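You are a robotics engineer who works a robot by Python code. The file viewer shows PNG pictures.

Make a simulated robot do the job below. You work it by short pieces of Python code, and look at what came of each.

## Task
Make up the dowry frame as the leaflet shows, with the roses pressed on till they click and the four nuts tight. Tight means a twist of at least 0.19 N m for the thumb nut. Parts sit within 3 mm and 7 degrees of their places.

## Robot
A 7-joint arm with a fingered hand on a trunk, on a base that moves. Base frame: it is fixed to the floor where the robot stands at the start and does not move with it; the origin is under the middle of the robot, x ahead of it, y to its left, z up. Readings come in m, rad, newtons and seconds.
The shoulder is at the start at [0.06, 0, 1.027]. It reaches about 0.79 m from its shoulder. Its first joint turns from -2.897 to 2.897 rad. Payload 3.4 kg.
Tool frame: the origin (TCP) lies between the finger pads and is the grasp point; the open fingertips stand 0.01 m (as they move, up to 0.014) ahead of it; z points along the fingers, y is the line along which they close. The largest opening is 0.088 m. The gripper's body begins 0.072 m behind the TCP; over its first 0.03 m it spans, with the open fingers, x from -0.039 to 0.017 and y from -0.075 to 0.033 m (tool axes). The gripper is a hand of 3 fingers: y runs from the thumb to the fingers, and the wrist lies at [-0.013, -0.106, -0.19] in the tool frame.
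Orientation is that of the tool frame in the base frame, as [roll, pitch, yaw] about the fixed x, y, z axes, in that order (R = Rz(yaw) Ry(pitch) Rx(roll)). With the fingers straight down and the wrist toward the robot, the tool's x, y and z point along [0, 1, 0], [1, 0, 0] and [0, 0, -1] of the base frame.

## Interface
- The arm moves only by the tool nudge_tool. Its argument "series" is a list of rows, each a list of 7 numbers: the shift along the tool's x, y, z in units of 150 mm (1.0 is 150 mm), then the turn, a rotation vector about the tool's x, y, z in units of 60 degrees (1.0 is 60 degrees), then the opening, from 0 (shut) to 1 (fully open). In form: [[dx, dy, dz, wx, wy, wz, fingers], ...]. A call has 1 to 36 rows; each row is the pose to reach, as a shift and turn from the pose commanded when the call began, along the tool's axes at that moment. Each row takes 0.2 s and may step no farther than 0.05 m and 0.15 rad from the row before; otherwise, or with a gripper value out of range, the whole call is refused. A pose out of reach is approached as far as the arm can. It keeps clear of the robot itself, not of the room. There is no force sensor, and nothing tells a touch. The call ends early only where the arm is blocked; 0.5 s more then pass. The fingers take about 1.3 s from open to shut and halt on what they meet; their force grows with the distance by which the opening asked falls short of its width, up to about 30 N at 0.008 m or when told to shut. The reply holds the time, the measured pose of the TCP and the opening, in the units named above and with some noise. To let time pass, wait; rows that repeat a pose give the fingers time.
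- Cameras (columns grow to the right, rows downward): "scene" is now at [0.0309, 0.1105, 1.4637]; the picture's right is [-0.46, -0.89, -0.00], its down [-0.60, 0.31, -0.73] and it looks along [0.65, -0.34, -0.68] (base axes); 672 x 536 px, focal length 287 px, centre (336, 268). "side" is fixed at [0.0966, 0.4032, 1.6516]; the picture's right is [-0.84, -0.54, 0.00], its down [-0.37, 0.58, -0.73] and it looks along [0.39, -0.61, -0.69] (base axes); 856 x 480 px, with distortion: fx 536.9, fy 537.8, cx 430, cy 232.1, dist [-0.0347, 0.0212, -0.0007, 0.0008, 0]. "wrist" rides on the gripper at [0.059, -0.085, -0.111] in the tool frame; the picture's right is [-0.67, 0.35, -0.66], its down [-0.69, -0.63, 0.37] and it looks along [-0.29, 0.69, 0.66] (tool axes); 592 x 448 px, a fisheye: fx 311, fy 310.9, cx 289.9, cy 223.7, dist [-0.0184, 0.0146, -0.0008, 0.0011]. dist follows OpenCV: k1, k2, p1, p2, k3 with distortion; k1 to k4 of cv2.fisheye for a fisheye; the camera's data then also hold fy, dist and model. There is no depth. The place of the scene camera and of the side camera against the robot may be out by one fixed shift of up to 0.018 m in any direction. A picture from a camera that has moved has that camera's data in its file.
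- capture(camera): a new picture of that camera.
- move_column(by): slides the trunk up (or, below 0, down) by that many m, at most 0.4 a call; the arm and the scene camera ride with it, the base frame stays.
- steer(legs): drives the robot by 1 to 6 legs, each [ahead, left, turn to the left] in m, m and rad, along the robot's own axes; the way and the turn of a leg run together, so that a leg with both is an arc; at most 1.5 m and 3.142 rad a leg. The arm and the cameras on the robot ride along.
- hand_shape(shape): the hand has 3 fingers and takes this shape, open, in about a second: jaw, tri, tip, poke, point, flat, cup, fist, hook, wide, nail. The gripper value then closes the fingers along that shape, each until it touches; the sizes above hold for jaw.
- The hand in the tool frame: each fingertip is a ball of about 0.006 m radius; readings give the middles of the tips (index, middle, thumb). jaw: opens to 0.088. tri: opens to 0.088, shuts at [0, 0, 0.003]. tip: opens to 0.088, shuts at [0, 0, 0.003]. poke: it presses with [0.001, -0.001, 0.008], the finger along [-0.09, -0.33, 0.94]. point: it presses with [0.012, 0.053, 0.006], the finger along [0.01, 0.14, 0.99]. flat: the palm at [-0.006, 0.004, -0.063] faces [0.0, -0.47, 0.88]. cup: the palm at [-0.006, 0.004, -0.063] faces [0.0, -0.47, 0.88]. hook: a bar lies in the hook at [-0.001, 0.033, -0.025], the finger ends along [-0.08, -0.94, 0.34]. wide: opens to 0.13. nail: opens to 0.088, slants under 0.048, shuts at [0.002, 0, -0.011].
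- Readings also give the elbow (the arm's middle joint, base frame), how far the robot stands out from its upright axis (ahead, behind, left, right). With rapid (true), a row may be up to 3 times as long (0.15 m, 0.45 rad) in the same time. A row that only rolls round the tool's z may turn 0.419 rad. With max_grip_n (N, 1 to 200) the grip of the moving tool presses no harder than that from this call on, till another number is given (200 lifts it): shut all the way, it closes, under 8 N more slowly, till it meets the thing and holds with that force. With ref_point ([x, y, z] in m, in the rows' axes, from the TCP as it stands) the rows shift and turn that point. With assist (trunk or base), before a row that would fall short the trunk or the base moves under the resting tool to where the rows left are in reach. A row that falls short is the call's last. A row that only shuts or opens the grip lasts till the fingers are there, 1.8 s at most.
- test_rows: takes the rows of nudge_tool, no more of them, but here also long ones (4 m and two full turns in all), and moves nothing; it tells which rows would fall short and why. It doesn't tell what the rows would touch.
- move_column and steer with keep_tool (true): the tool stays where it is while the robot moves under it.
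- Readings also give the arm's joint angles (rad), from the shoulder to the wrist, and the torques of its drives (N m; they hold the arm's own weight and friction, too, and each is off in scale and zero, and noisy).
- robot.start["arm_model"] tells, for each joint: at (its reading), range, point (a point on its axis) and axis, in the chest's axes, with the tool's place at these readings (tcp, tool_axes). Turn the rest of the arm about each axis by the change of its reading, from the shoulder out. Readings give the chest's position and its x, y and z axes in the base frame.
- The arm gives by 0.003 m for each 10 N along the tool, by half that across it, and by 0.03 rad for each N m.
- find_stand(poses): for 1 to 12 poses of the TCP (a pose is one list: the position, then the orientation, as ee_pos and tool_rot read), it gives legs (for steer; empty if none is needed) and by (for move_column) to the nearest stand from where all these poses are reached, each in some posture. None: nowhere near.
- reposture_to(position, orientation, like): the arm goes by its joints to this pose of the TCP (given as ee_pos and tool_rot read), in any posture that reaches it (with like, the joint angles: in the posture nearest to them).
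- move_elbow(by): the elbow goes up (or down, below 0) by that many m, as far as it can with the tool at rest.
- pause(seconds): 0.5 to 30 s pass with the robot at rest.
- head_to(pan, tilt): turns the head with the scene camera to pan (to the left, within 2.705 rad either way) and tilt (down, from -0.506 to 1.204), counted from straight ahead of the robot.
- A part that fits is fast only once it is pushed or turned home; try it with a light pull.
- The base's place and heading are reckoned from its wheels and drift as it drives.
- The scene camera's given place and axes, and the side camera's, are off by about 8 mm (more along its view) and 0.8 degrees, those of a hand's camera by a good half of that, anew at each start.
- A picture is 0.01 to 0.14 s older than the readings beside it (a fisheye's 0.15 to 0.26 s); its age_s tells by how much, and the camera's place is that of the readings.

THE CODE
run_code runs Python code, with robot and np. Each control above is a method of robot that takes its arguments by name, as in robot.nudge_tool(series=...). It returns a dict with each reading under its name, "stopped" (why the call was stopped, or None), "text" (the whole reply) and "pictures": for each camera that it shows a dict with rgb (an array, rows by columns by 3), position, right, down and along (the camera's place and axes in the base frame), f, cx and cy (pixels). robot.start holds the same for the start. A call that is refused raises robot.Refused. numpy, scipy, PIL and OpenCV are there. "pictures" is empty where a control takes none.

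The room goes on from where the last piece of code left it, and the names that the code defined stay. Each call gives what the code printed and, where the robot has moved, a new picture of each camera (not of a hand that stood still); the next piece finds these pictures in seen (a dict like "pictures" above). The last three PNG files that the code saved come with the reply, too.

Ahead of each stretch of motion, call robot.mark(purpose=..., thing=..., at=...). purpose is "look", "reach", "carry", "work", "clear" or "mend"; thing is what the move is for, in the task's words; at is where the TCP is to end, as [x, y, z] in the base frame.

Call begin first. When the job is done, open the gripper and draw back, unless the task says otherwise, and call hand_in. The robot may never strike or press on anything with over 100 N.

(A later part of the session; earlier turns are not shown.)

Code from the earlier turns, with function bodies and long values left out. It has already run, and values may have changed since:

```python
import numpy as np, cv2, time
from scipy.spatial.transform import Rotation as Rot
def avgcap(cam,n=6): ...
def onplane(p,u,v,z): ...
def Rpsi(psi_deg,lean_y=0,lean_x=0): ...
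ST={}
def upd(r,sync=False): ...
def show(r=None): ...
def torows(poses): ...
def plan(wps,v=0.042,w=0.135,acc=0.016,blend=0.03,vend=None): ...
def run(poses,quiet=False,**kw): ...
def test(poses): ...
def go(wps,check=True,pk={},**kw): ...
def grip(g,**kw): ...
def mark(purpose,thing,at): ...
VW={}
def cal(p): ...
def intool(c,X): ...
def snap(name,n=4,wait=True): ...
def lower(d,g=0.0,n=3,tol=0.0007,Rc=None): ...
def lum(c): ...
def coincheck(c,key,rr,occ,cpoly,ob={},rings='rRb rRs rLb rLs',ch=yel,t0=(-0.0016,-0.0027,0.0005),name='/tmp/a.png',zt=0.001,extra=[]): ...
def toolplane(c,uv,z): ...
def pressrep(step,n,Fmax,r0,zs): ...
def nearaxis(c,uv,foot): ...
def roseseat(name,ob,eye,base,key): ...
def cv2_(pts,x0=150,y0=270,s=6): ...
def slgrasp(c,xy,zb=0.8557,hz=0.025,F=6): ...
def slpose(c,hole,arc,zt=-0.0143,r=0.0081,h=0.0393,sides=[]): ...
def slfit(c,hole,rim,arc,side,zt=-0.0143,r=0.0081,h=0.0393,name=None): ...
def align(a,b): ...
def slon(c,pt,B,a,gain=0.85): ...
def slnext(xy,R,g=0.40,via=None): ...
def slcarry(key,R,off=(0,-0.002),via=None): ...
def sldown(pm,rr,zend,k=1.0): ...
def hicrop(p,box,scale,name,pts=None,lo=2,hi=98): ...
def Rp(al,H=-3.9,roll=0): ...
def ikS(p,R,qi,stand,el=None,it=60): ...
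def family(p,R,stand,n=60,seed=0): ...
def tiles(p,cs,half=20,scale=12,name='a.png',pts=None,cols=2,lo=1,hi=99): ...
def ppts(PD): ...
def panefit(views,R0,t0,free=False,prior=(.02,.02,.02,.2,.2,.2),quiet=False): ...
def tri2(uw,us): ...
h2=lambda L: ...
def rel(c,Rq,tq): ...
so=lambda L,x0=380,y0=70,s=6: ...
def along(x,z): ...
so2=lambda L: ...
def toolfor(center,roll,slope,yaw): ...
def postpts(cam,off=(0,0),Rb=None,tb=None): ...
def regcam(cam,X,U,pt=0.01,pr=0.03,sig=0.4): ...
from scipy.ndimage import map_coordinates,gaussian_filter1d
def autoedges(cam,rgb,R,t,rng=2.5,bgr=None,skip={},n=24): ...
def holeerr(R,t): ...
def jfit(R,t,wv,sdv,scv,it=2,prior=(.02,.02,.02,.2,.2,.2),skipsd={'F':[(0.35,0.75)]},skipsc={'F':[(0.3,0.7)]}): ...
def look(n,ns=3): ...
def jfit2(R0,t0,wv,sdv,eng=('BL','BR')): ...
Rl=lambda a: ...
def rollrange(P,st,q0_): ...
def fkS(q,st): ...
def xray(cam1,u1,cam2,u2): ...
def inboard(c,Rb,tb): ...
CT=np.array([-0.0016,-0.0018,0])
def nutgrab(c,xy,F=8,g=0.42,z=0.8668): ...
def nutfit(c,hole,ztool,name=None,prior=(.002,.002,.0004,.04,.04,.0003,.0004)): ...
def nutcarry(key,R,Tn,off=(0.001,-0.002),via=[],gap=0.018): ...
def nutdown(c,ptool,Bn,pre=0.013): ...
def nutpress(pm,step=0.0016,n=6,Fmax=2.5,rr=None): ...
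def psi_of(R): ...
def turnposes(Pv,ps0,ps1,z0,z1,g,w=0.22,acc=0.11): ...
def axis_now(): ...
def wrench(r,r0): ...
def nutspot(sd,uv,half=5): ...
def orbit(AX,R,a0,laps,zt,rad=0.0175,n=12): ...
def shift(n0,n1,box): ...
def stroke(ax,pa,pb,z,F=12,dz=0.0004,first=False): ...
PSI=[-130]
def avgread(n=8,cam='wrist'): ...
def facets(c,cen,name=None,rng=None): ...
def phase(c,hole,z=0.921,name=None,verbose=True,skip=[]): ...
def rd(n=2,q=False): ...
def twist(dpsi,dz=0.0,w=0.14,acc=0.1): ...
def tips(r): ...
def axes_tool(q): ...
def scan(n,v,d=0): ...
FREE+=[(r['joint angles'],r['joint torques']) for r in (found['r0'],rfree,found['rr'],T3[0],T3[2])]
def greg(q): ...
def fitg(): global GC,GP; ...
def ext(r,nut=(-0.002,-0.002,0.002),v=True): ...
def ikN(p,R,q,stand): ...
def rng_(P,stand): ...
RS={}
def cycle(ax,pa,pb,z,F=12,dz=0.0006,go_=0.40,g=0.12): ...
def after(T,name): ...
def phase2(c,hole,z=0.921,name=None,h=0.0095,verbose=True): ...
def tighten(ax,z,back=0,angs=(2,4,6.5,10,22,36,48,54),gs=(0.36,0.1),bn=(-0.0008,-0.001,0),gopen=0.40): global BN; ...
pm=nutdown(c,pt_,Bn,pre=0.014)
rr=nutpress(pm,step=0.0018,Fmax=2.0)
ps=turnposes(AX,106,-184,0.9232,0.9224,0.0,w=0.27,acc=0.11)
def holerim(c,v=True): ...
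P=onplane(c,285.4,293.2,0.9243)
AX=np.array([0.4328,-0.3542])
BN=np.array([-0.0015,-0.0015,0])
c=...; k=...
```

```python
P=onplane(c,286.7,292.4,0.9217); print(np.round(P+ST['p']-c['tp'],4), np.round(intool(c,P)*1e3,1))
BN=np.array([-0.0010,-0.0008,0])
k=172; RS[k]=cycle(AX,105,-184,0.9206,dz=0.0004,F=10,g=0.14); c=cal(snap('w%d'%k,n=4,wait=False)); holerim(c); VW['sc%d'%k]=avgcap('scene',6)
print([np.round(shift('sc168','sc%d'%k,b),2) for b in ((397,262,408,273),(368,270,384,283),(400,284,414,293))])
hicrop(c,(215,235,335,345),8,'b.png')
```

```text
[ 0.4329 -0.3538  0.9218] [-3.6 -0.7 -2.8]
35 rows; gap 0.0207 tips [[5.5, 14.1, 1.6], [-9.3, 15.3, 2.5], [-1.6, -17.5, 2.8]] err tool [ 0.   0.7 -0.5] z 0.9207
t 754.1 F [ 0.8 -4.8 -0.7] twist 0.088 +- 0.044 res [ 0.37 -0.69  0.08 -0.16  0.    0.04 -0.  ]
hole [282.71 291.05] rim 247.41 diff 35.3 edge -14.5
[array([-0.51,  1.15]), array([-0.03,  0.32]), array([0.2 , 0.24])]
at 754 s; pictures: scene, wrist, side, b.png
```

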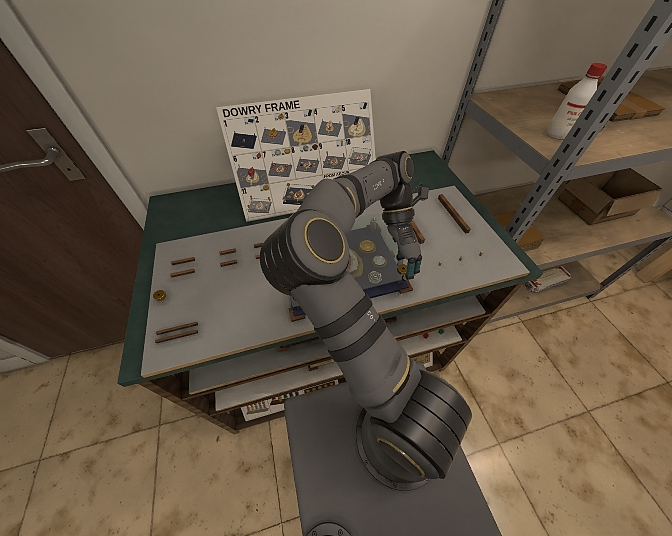

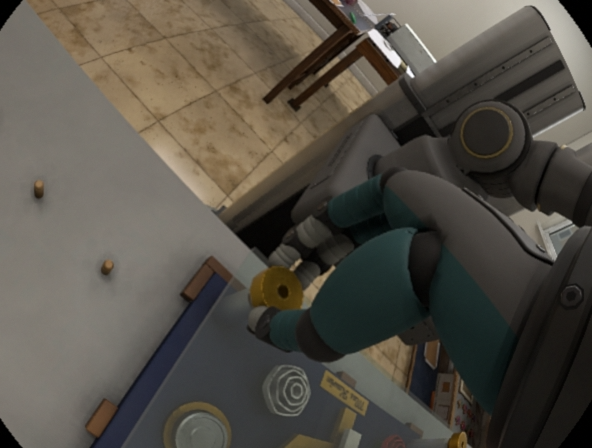

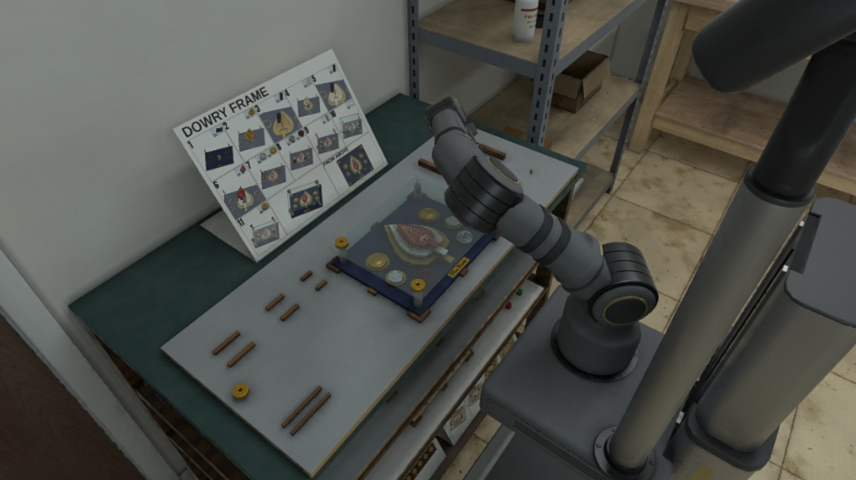

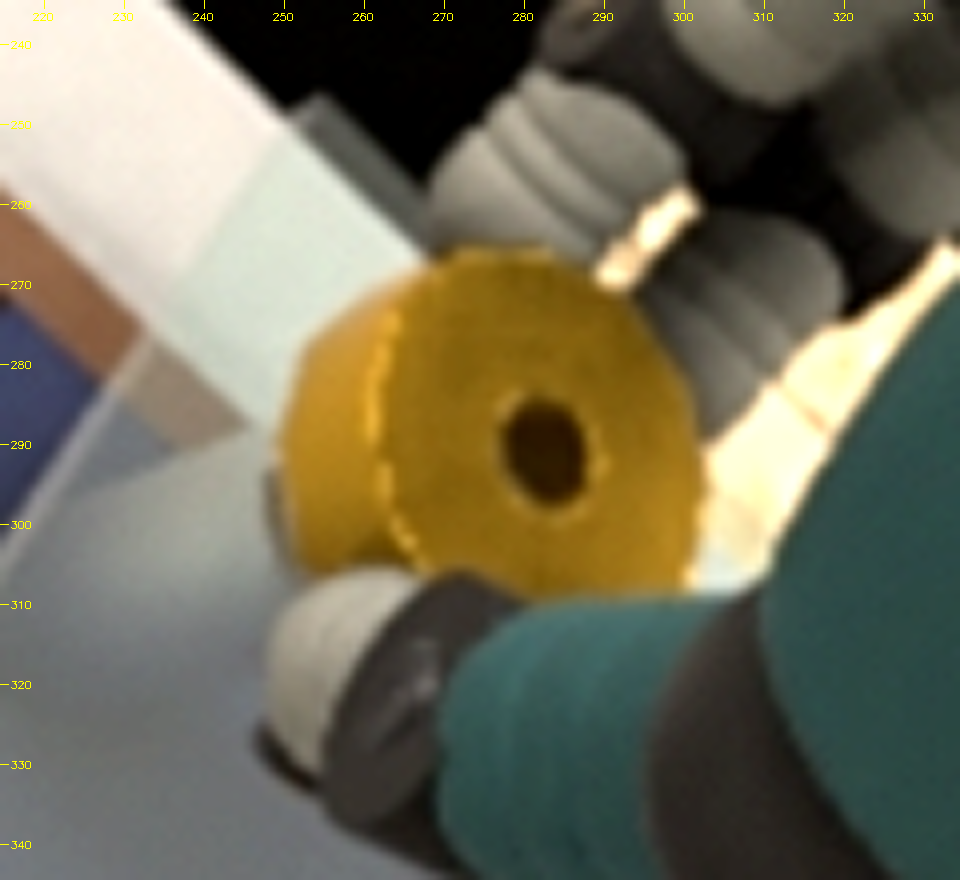

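```python
def more(ax,pb,z,g):
    ps=turnposes(ax,PSI[0],pb,ST['pc'][2],z,g,w=0.33,acc=0.15); assert robot.test_rows(series=torows(ps))['text'].startswith('every row')
    mark('work','thumb nut',ps[-1][0]); r=run(ps,quiet=True); assert not r['stopped']; PSI[0]=pb
    print('gap',r['finger_gap'],'tips',tips(r),'err tool',np.round(ST['Rc'].T@(ST['p']-ST['pc'])*1e3,1),'z',r['ee_pos'][2]); ext(r); return r
def lagging(r):
    t=np.array(r['fingertips'])*1e3; e=ST['Rc'].T@(ST['p']-ST['pc'])*1e3
    return t[2,0]<-2.8 or t[2,0]>3 or t[0,0]>7.5 or abs(e[0])>3.2
RS[173]=r=cycle(AX,105,15,0.9200,dz=0.0002,F=10,g=0.14)
if not lagging(r): RS[174]=r=more(AX,-70,0.9197,0.14)
print(lagging(r)); c=cal(snap('w174',n=4,wait=False)); holerim(c); hicrop(c,(215,235,335,345),8,'b.png')
```

```text
25 rows; gap 0.0186 tips [[6.6, 13.6, 2.8], [-9.3, 15.3, 2.5], [-1.6, -17.5, 2.8]] err tool [ 0.7  0.1 -1.5] z 0.9213
t 761.9 F [ 1.8 -4.2  0.9] twist 0.107 +- 0.044 res [-0.15 -0.38 -0.26  0.09  0.04 -0.01 -0.01]
gap 0.02 tips [[5.2, 11.6, 2.3], [-9.1, 15.2, 2.9], [2.0, -15.4, 1.3]] err tool [ 4.8 -1.1  0. ] z 0.9197
t 763.9 F [14.3 -0.6  1.4] twist 0.280 +- 0.045 res [ 0.21  0.62  0.3  -0.11 -0.04  0.03  0.01]
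True
hole [269.45 307.2 ] rim 228.65 diff 40.8 edge -0.5
at 764 s; pictures: scene, wrist, side, b.png
```

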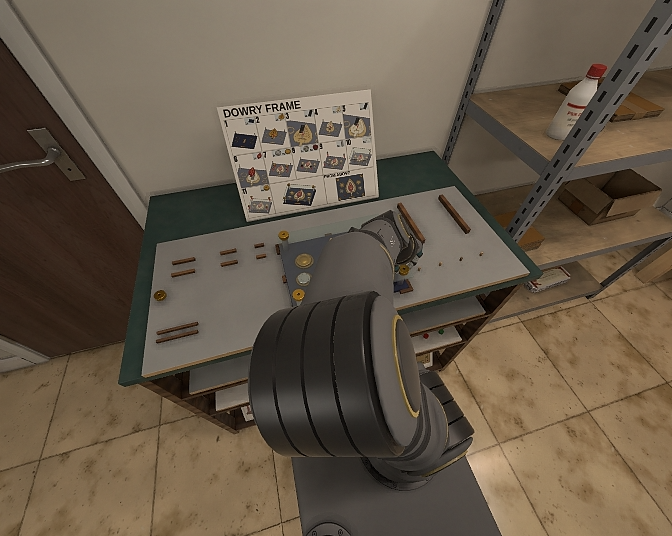

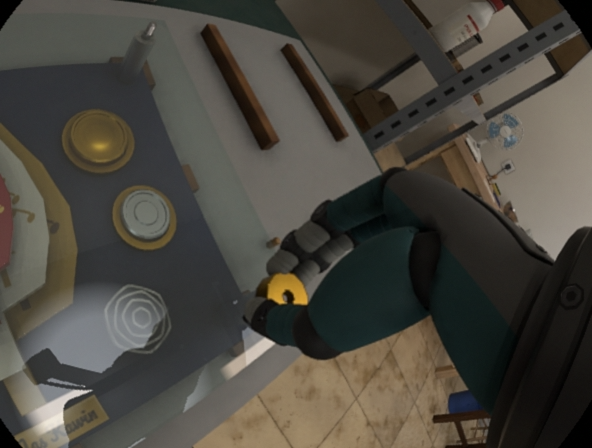

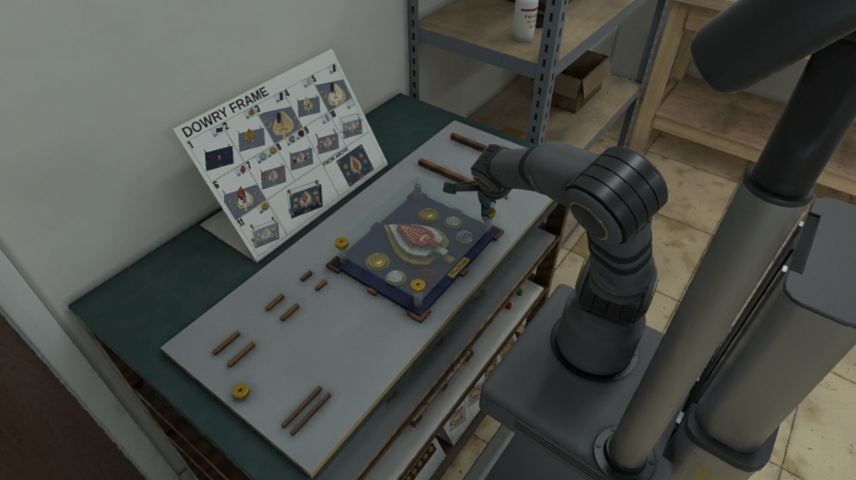

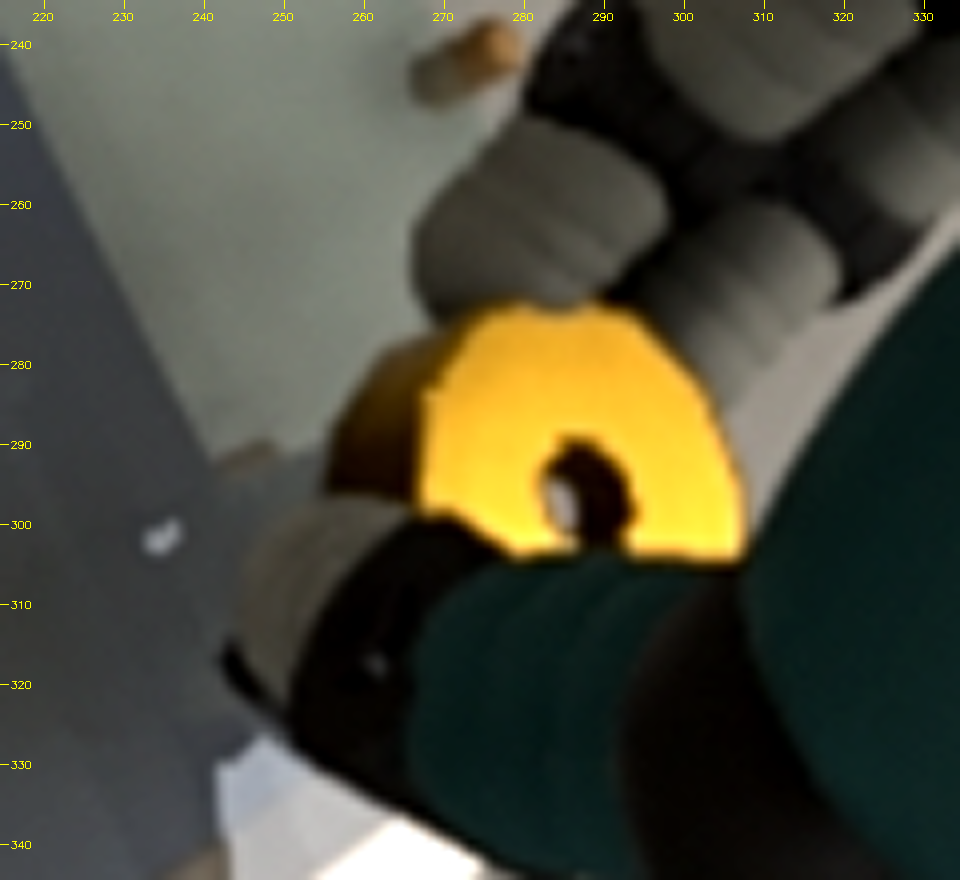

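```python
grip(0.40,quiet=True); FREE.append((ST['r']['joint angles'],ST['r']['joint torques'])); c=cal(snap('w175')); show(); FREE.append((ST['r']['joint angles'],ST['r']['joint torques'])); fitg(); ext(RS[174],(-0.0065,-0.0015,0.002))
h,_=holerim(c); hicrop(c,(215,235,335,345),8,'a.png')
```

```text
t 765.8 stop None p [0.4329, -0.3539, 0.9193] err mm [-1.1  0.7 -0.4] deg [-0.14 -0.05 -0.12] gap 0.0364 tips [[0.005, 0.0237, 0.0028], [-0.0087, 0.023, 0.0026], [-0.0005, -0.0247, 0.002]]
   q [1.417, -0.466, 1.159, 2.44, -0.173, 0.494, 1.068] tau [-0.13, 0.71, -2.08, -4.0, -0.18, -0.25, 0.02] base [0.0844, -0.1996, -0.077] chest z 1.0217
rms [0.15  0.16  0.127 0.181 0.04  0.043 0.02 ]
t 763.9 F [14.2 -0.7  1.2] twist 0.278 +- 0.045 res [ 0.22  0.52  0.33 -0.11 -0.04  0.03  0.01]
hole [281.51 288.69] rim 248.01 diff 33.5 edge -11.9
at 766 s; pictures: scene, wrist, side, a.png
```

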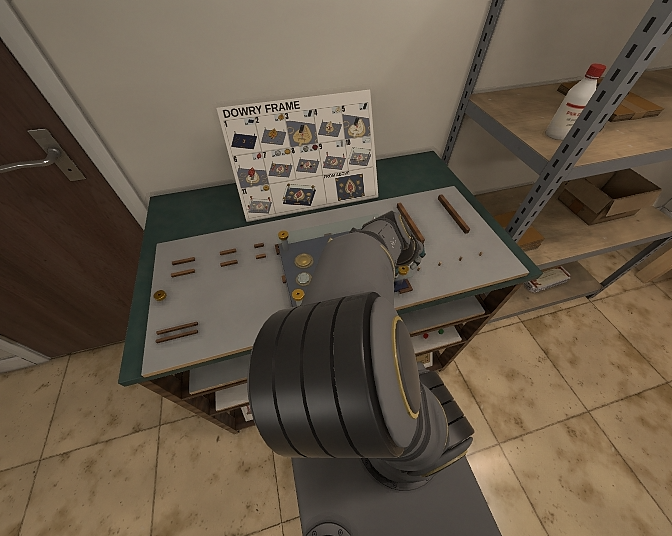

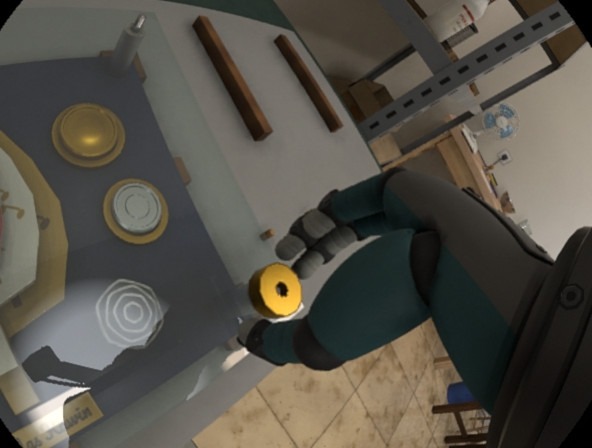

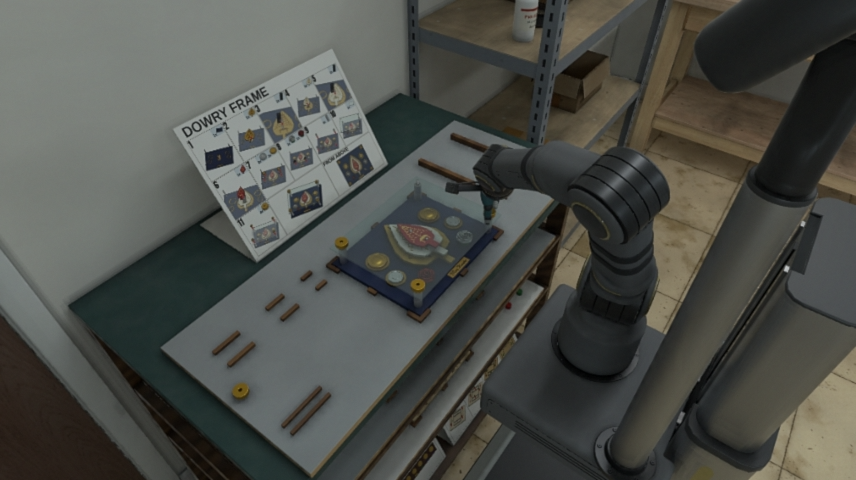

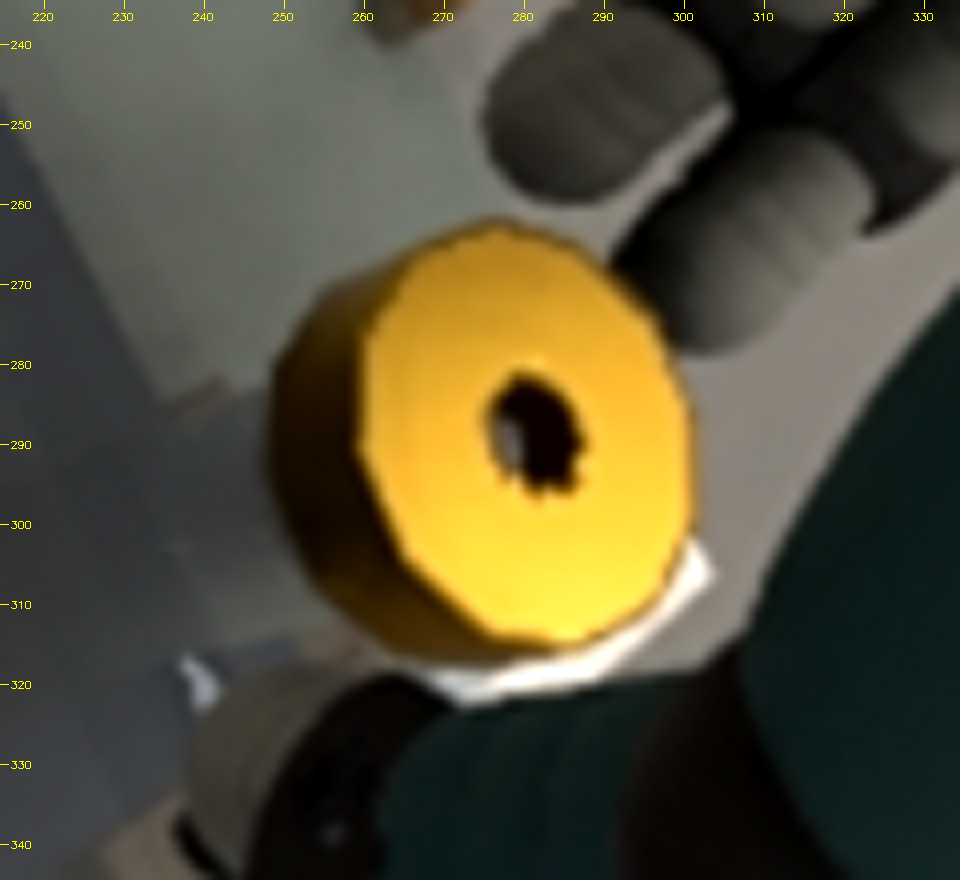

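```python
phase(c,h); phase2(c,h); P=onplane(c,*h,0.921); print(np.round(intool(c,P)*1e3,1)); AX=(P+(ST['p']-c['tp'])*0.5)[:2]; print(AX)
T6=tighten(AX,0.9195,angs=(2,4,6.5,10,24,41,52,56),bn=(-0.0003,-0.0008,0)); c=after(T6,'w176')
h,_=holerim(c); phase(c,h,name='b.png'); phase2(c,h)
```

```text
corner at 4.5 n 93 cost 0.149 0.782 r [ 1.274e+01 -1.000e-02 -7.000e-02]
corner at 3.0 n 197 cost 2.074 2.628 [13.7  0.7  0.9 12.9 -0.1 -0.5]
[-1.1  0.1 -1.2]
[ 0.43186165 -0.35419449]
held t 765.8 767.9 769.3 gap 0.0126 tips [[6.2, 9.2, 3.1], [-8.9, 13.0, 3.0], [-5.2, -13.7, 1.9]] err tool [ 3.5 -2.3 -0.4] deg [-0.35 -0.03  0.36] z 0.9199
 tau1 [0.46, 5.34, -3.96, 0.67, -0.44, 2.09, 0.07] 
 tau2 [-0.17, 5.27, -4.06, -3.14, -0.44, 0.02, 0.02]
rms [0.144 0.159 0.123 0.174 0.039 0.041 0.019]
nut in tool [-3.8  1.5  2.9]
t 767.9 F [ 8.4 -2.7 -1.5] twist 0.349 +- 0.044 res [-0.21  0.18 -0.31  0.08  0.01 -0.01 -0.  ]
t 769.3 F [ 0.  -0.1  0.1] twist -0.011 +- 0.043 res [-0.03 -0.07 -0.09  0.01  0.01 -0.   -0.  ]
t 769.8 F [ 0.  -0.   0.1] twist -0.007 +- 0.043 res [ 0.02 -0.11 -0.07 -0.    0.01  0.   -0.  ]
hole [279.49 288.22] rim 244.09 diff 35.4 edge -10.2
corner at 18.5 n 54 cost 0.292 0.691 r [ 1.299e+01 -2.400e-01  1.000e-02]
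corner at 18.0 n 208 cost 1.865 2.91 [12.9 -0.2 -0.2 13.2 -0.9 -0.2]
at 770 s; pictures: scene, wrist, side, a.png, b.png
```

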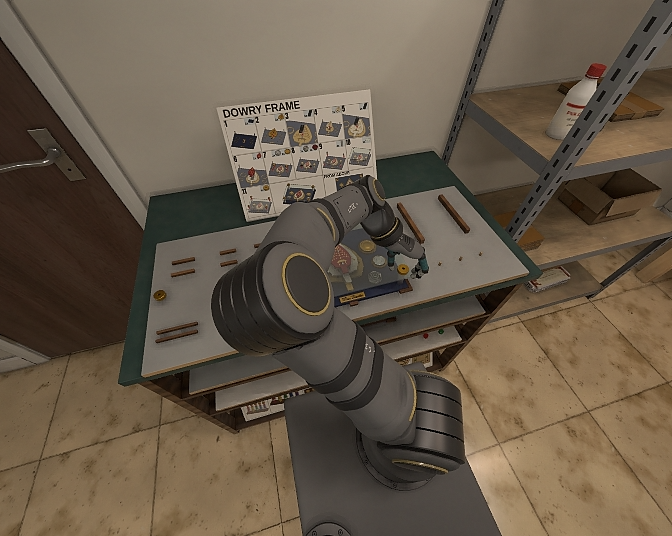

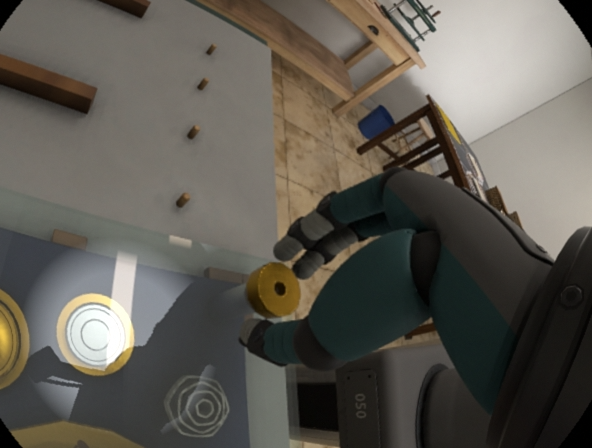

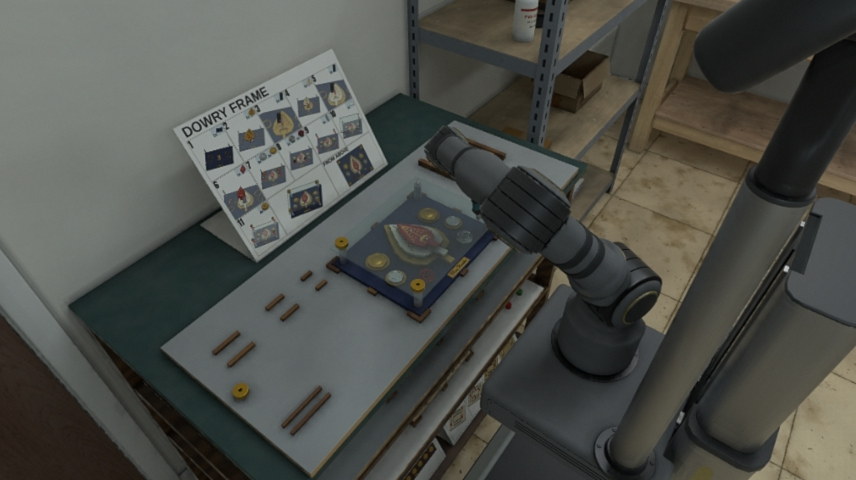

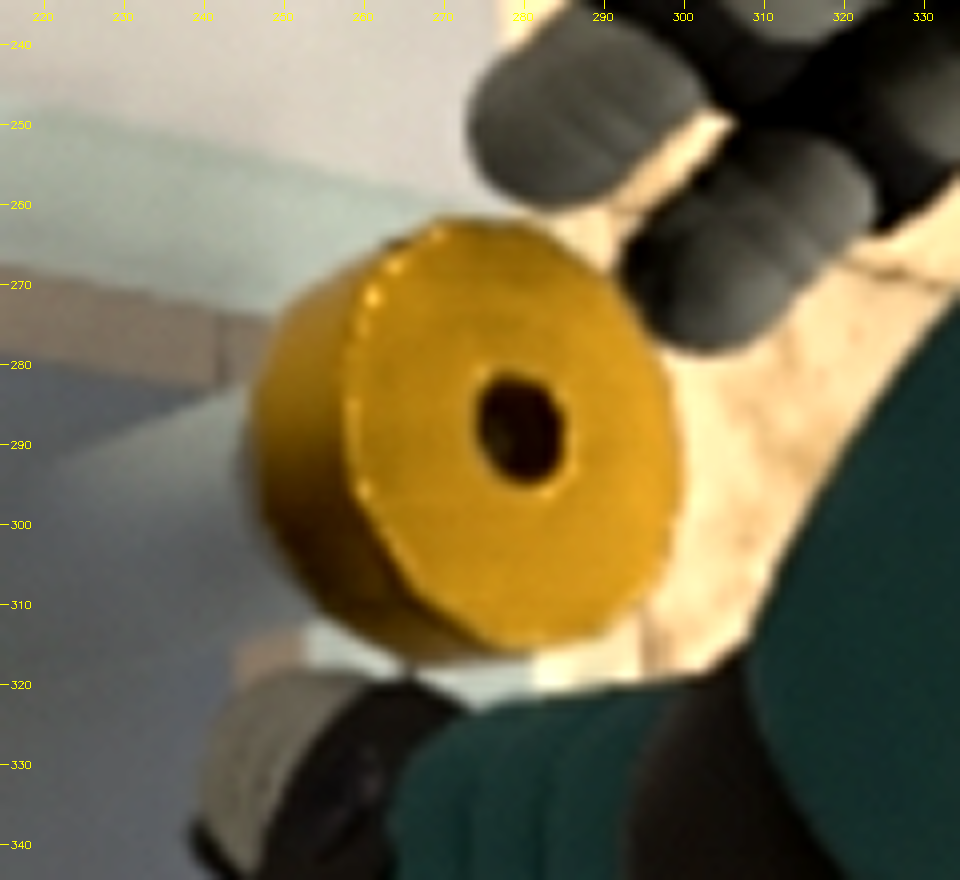

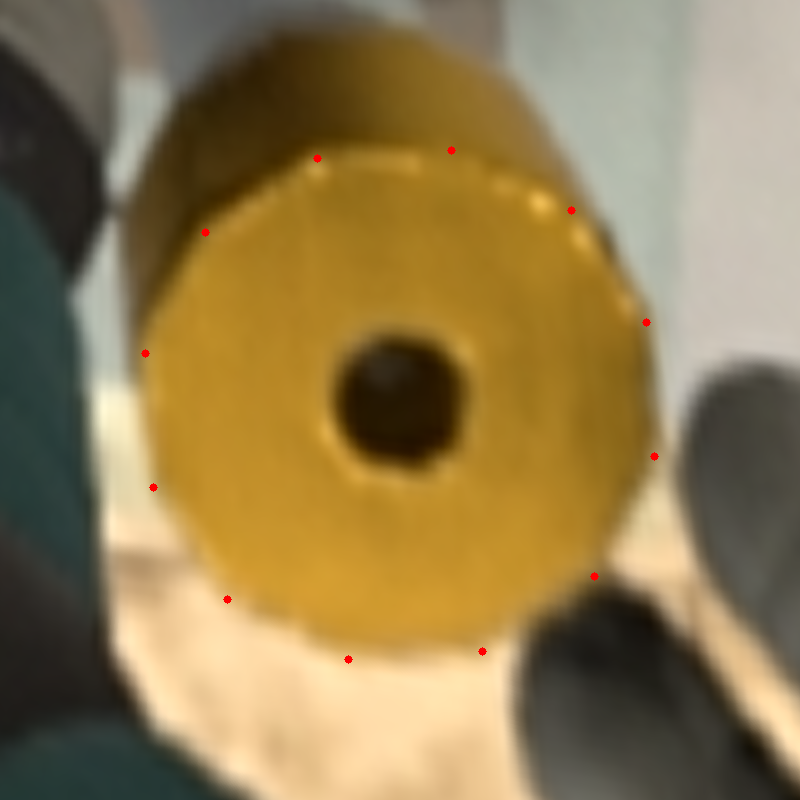

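```python
N1=np.array([0.5905,0.1925]); R=Rpsi(35); h=np.r_[N1,0.912]-R@np.r_[CT[:2],0]; p0=ST['pc'].copy()
mark('reach','thumb nut',[h[0],h[1],0.8668])
go([(p0+[0,0,0.032],ST['Rc'],0.40),([h[0]-0.012,h[1]-0.05,0.952],R,0.40),(h,R,0.40)],pk=dict(blend=0.025),max_grip_n=8)
c=cal(snap('w177')); hicrop(c,(150,220,310,380),6,'a.png')
```

```text
t 775.6 stop None p [0.5921, 0.1946, 0.9123] err mm [ 1.  -0.2  0.3] deg [-0.16 -0.07 -0.15] gap 0.0348 tips [[0.0051, 0.0239, 0.0031], [-0.0088, 0.0235, 0.0032], [0.0005, -0.0243, 0.0023]]
   q [1.904, -0.829, 2.428, 1.265, 0.719, 0.606, -0.291] tau [-0.08, 11.4, -3.18, -4.55, 0.03, -0.4, 0.06] base [0.0844, -0.1996, -0.077] chest z 1.0201
at 776 s; pictures: scene, wrist, side, a.png
```

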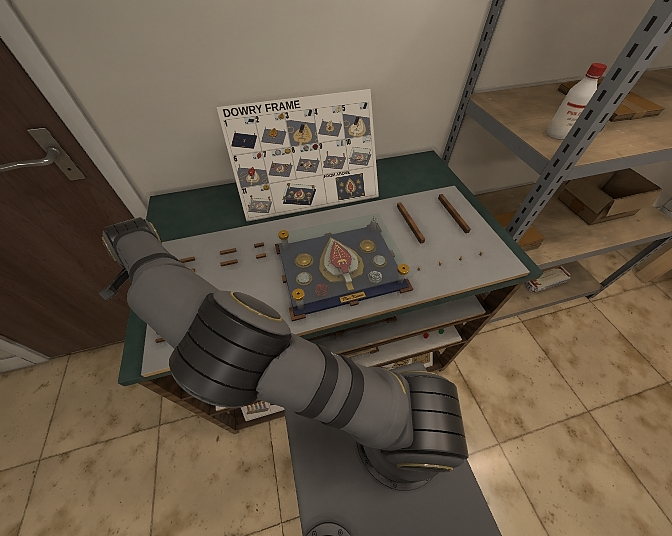

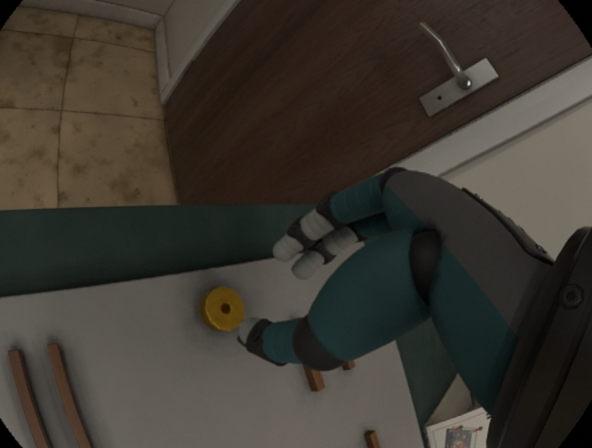

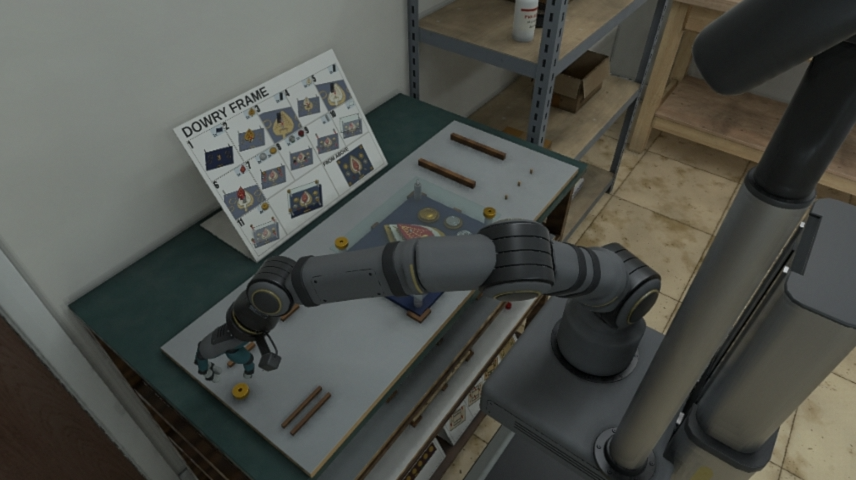

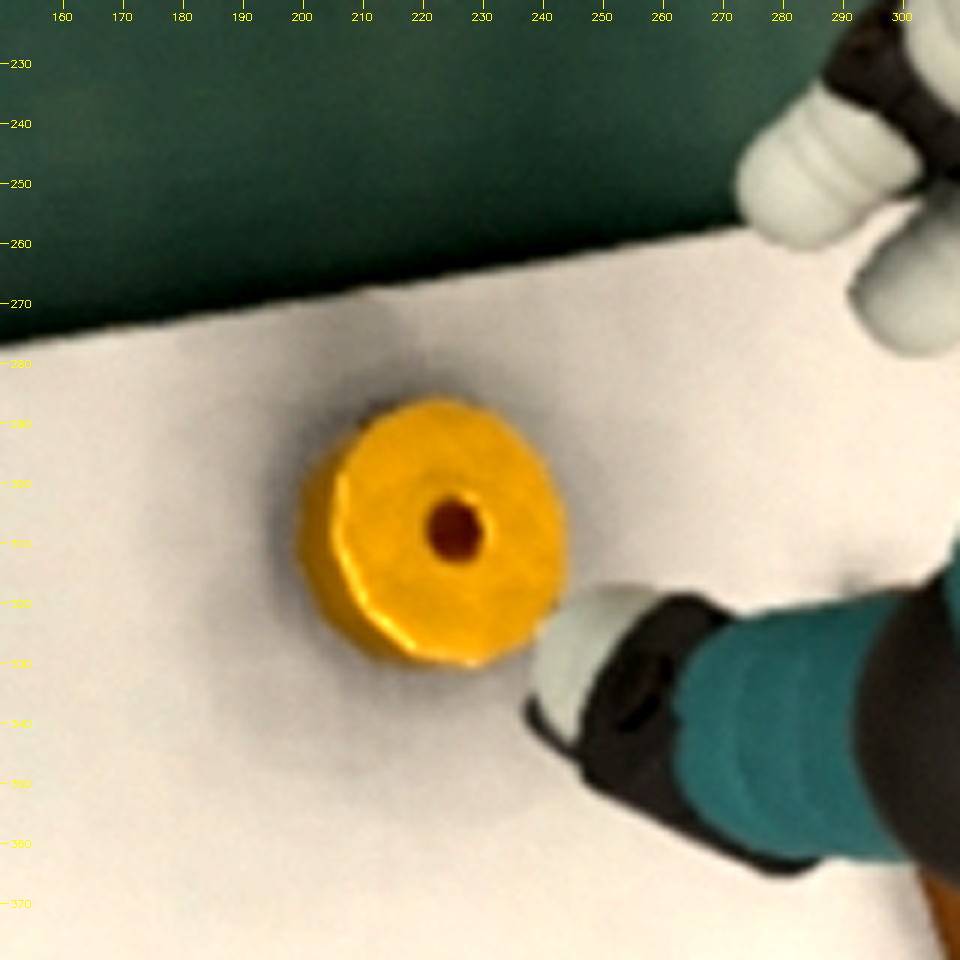

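```python
P=onplane(c,225.3,307.8,0.868); print('N1',np.round(P,4))
FREE.append((ST['r']['joint angles'],ST['r']['joint torques']))
assert np.linalg.norm(P[:2]-N1)<0.006
nutgrab(c,P[:2]-c['tR'][:2,0]*0.0006,F=8,g=0.40,z=0.8660)
c=cal(snap('w178')); show(); hicrop(c,(215,235,335,345),8,'a.png'); h,_=holerim(c)
Tn,a=nutfit(c,h,ST['p'][2]-0.868)
cB=cal(VW['w175']); print('BR tip',np.round(onplane(cB,142.5,16,0.9168),4)); tiles(cB,[(138,25)],20,14,'b.png',cols=1)
```

```text
N1 [0.5893 0.1925 0.868 ]
miss [-0.   1.6 -3. ]
miss [-0.6 -1.3 -1.8] [0.2 0.3 0.4]
t 780.1 stop None p [0.5908, 0.196, 0.8674] err mm [ 2.2 -0.6  2.1] deg [-0.16 -0.07 -0.15] gap 0.0191 tips [[0.0041, 0.0161, 0.0044], [-0.0107, 0.0162, 0.0038], [0.0006, -0.0171, 0.0008]]
   q [1.82, -0.967, 2.295, 1.307, 1.023, 0.571, -0.463] tau [-0.06, 11.67, -3.82, -3.91, 0.14, -0.44, 0.03] base [0.0844, -0.1996, -0.077] chest z 1.02
t 780.7 stop None p [0.5908, 0.1959, 0.8675] err mm [ 2.2 -0.7  2.2] deg [-0.16 -0.07 -0.15] gap 0.0186 tips [[0.005, 0.0153, 0.0036], [-0.0098, 0.015, 0.0038], [0.0014, -0.0161, 0.0019]]
   q [1.82, -0.969, 2.295, 1.307, 1.023, 0.572, -0.463] tau [-0.23, 11.92, -3.76, -3.9, 0.17, -0.4, 0.05] base [0.0844, -0.1996, -0.077] chest z 1.02
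hole [284.56 290.47] rim 245.66 diff 38.9 edge -3.6
cyl [0.5943 0.1939 0.8674] tilt [2.8 0.3] r,h [12.6  9.6] n 61 med px 0.14
hole in tool [-3.4  1.  -0.5] fit top [-3.6  1.6 -0.5] tilt [-0.3 -2.8]
BR tip [ 0.6167 -0.3653  0.9168]
at 781 s; pictures: scene, wrist, side, a.png, b.png
```

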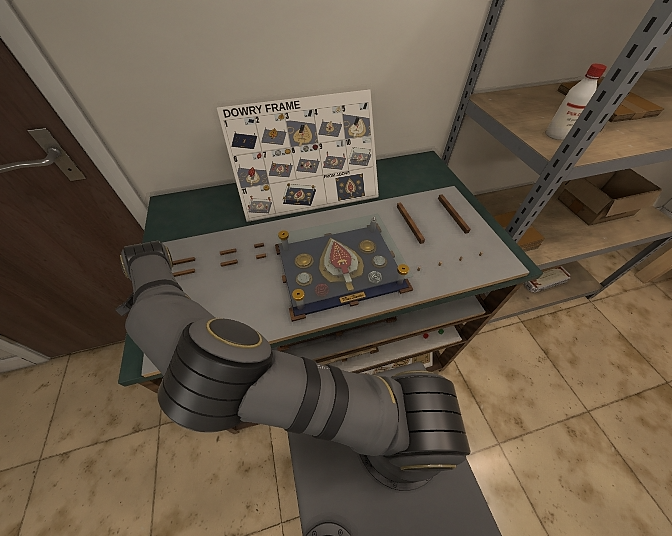

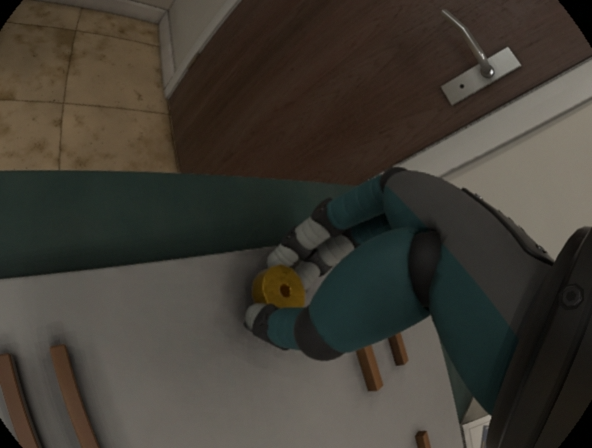

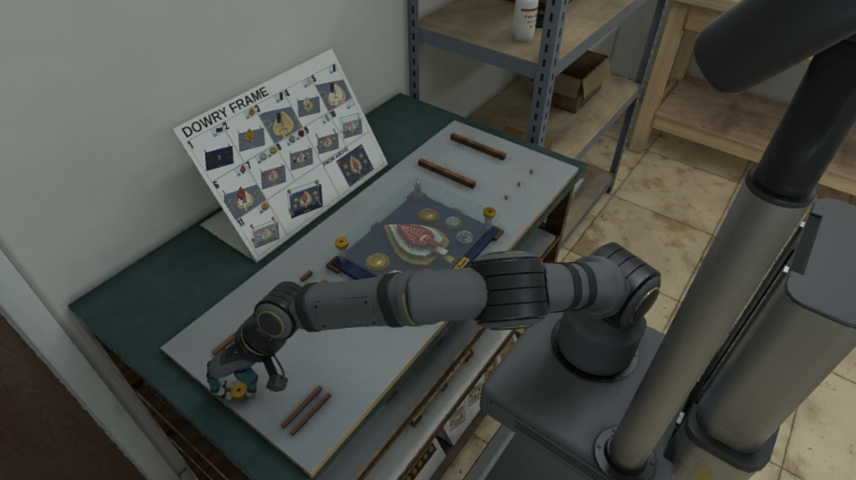

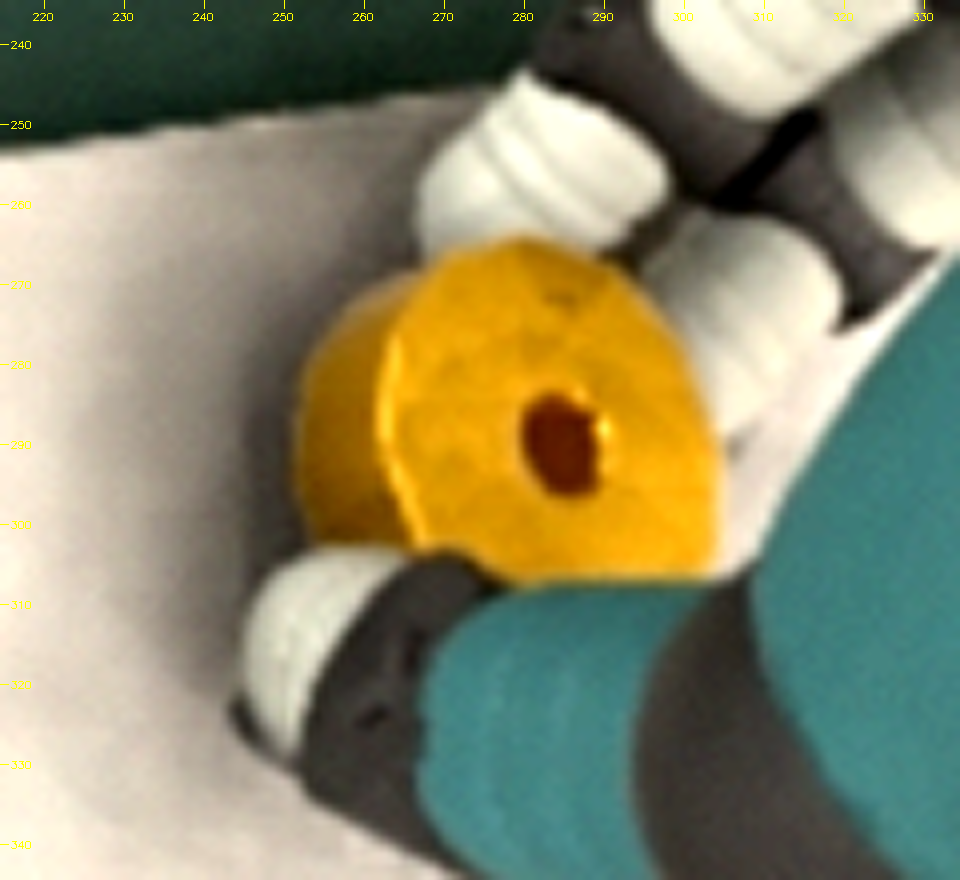

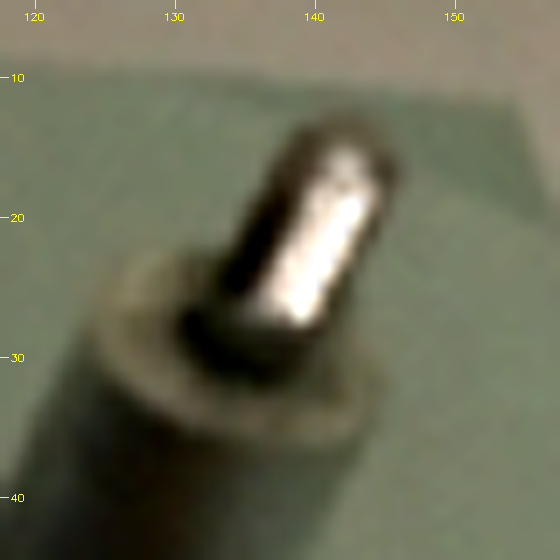

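```python
BRp=np.array([0.6155,-0.365,0.9168])
for pa,pb in ((88,-148),(84,-145),(80,-142),(76,-140)):
    R=Rpsi(pa); h=BRp+[0,0,0.018]-R@(Tn+[0,0,0.0125]); p0=ST['pc'].copy()
    ps=plan([(p0+[0,0,0.015],ST['Rc'],0.0,0.015),([p0[0]-0.005,p0[1]-0.02,0.957],ST['Rc'],0.0),([h[0],h[1]+0.05,0.957],R,0.0),(h,R,0.0)],blend=0.03)
    ps2=turnposes(BRp,pa,pb,0.921,0.921,0.0,w=0.35,acc=0.15); print(pa,pb,len(ps),np.round(h,4)); test(ps+ps2)
```

```text
88 -148 18 [ 0.6118 -0.3665  0.9468]
32 rows: would fall short: row 16, 17, 18, 19, 20, 21, 32 (row 16: joint 1, 6 at its end (1 is at the shoulder); short by 0.035 m and 0.052 rad; another posture of the arm reaches the last pose; with assist the robot looks for a place from which the rows are in reach)
fingertips at the last pose, as now bent (base frame): [[0.605, -0.378, 0.917], [0.597, -0.365, 0.917], [0.629, -0.358, 0.919]]
84 -145 18 [ 0.6117 -0.3662  0.9468]
32 rows: would fall short: row 16, 17, 18, 19, 20, 21 (row 16: joint 1, 6 at its end (1 is at the shoulder); short by 0.027 m and 0.035 rad; another posture of the arm reaches the last pose; with assist the robot looks for a place from which the rows are in reach)
fingertips at the last pose, as now bent (base frame): [[0.605, -0.379, 0.917], [0.597, -0.366, 0.917], [0.629, -0.358, 0.919]]
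80 -142 18 [ 0.6116 -0.3659  0.9468]
31 rows: would fall short: row 16, 17, 18, 19, 20, 21 (row 16: joint 1, 6 at its end (1 is at the shoulder); short by 0.02 m and 0.017 rad; another posture of the arm reaches the last pose; with assist the robot looks for a place from which the rows are in reach)
fingertips at the last pose, as now bent (base frame): [[0.606, -0.379, 0.917], [0.597, -0.367, 0.917], [0.628, -0.357, 0.919]]
76 -140 18 [ 0.6116 -0.3657  0.9468]
31 rows: would fall short: row 16, 17, 18, 19, 20 (row 16: joint 1, 6 at its end (1 is at the shoulder); short by 0.011 m and 0.017 rad; another posture of the arm reaches the last pose; with assist the robot looks for a place from which the rows are in reach)
fingertips at the last pose, as now bent (base frame): [[0.607, -0.38, 0.917], [0.597, -0.368, 0.917], [0.628, -0.357, 0.919]]
at 781 s; pictures: scene, wrist, side
```

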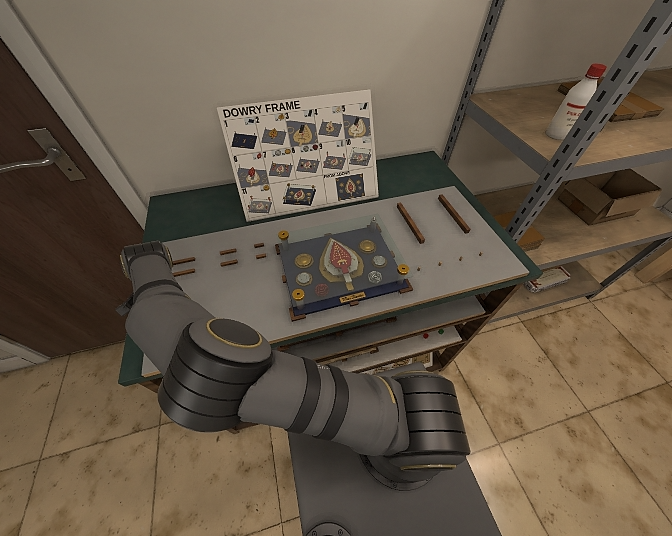

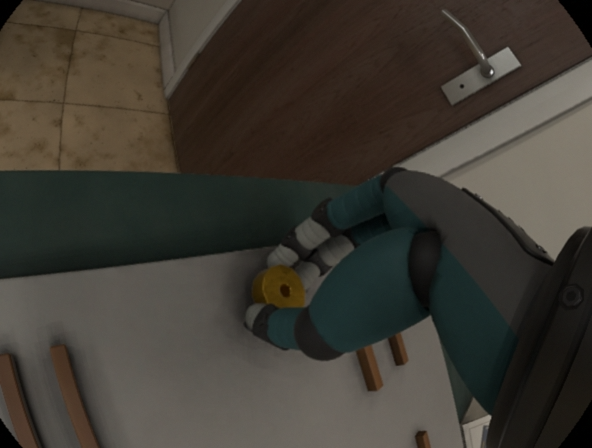

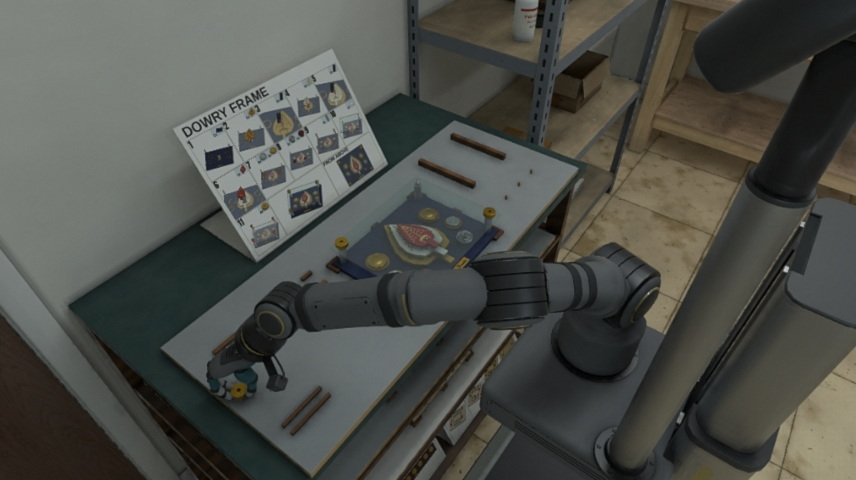

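```python
hd=ST['r']['robot x, y, heading'][2]; A=Rot.from_rotvec([0,0,hd]).as_matrix(); l=np.array([0.003,-0.245,0]); DB=A@l; print(DB,BRp-DB)
R=Rpsi(123); h=BRp-DB+[0,0,0.020]-R@(Tn+[0,0,0.0125]); p0=ST['pc'].copy()
ps=plan([(p0+[0,0,0.015],ST['Rc'],0.0,0.015),([p0[0],p0[1]-0.015,0.955],ST['Rc'],0.0),(h,R,0.0)],blend=0.03)
assert test(ps) and test(ps+turnposes(BRp-DB,123,-118,0.921,0.921,0.0,w=0.35,acc=0.15))
mark('carry','thumb nut',h+DB-[0,0,0.023]); run(ps)
e0=ST['pc']-ST['p']; eR=ST['Rc']@ST['R'].T
r=robot.steer(legs=[[float(l[0]),float(l[1]),0.0]]); upd(r); ST['pc']=ST['p']+e0; ST['Rc']=eR@ST['R']; show(); print(psi_of(ST['Rc']))
c=cal(snap('w179')); hicrop(c,(195,235,315,345),8,'a.png')
```

```text
[-0.01585525 -0.24450483  0.        ] [ 0.63135525 -0.12049517  0.9168    ]
16 rows: every row is in reach
fingertips at the last pose, as now bent (base frame): [[0.618, -0.114, 0.945], [0.63, -0.106, 0.945], [0.638, -0.138, 0.947]]
30 rows: every row is in reach
fingertips at the last pose, as now bent (base frame): [[0.629, -0.137, 0.917], [0.616, -0.13, 0.917], [0.641, -0.108, 0.919]]
t 784.4 stop None p [0.6296, -0.1254, 0.9489] err mm [ 0.4 -1.6  0.1] deg [-0.08 -0.05 -0.02] gap 0.0192 tips [[0.0057, 0.0151, 0.0028], [-0.0094, 0.0152, 0.0033], [0.0004, -0.017, 0.0018]]
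   q [2.847, -1.162, 2.288, 0.531, 1.276, 2.026, -2.192] tau [-0.42, 13.93, -2.02, -3.02, 0.24, 0.25, 0.01] base [0.0844, -0.1996, -0.077] chest z 1.0201
t 786.3 stop None p [0.6132, -0.3762, 0.9484] err mm [ 0.4 -1.6  0.1] deg [-0.08 -0.05 -0.02] gap 0.0192 tips [[0.0057, 0.0151, 0.0028], [-0.0094, 0.0152, 0.0033], [0.0004, -0.017, 0.0018]]
   q [2.848, -1.164, 2.29, 0.524, 1.278, 2.025, -2.187] tau [0.07, 13.47, -1.85, -3.37, 0.29, 0.37, 0.06] base [0.0633, -0.4491, -0.09] chest z 1.0208
122.54163580526404
at 787 s; pictures: scene, wrist, side, a.png
```

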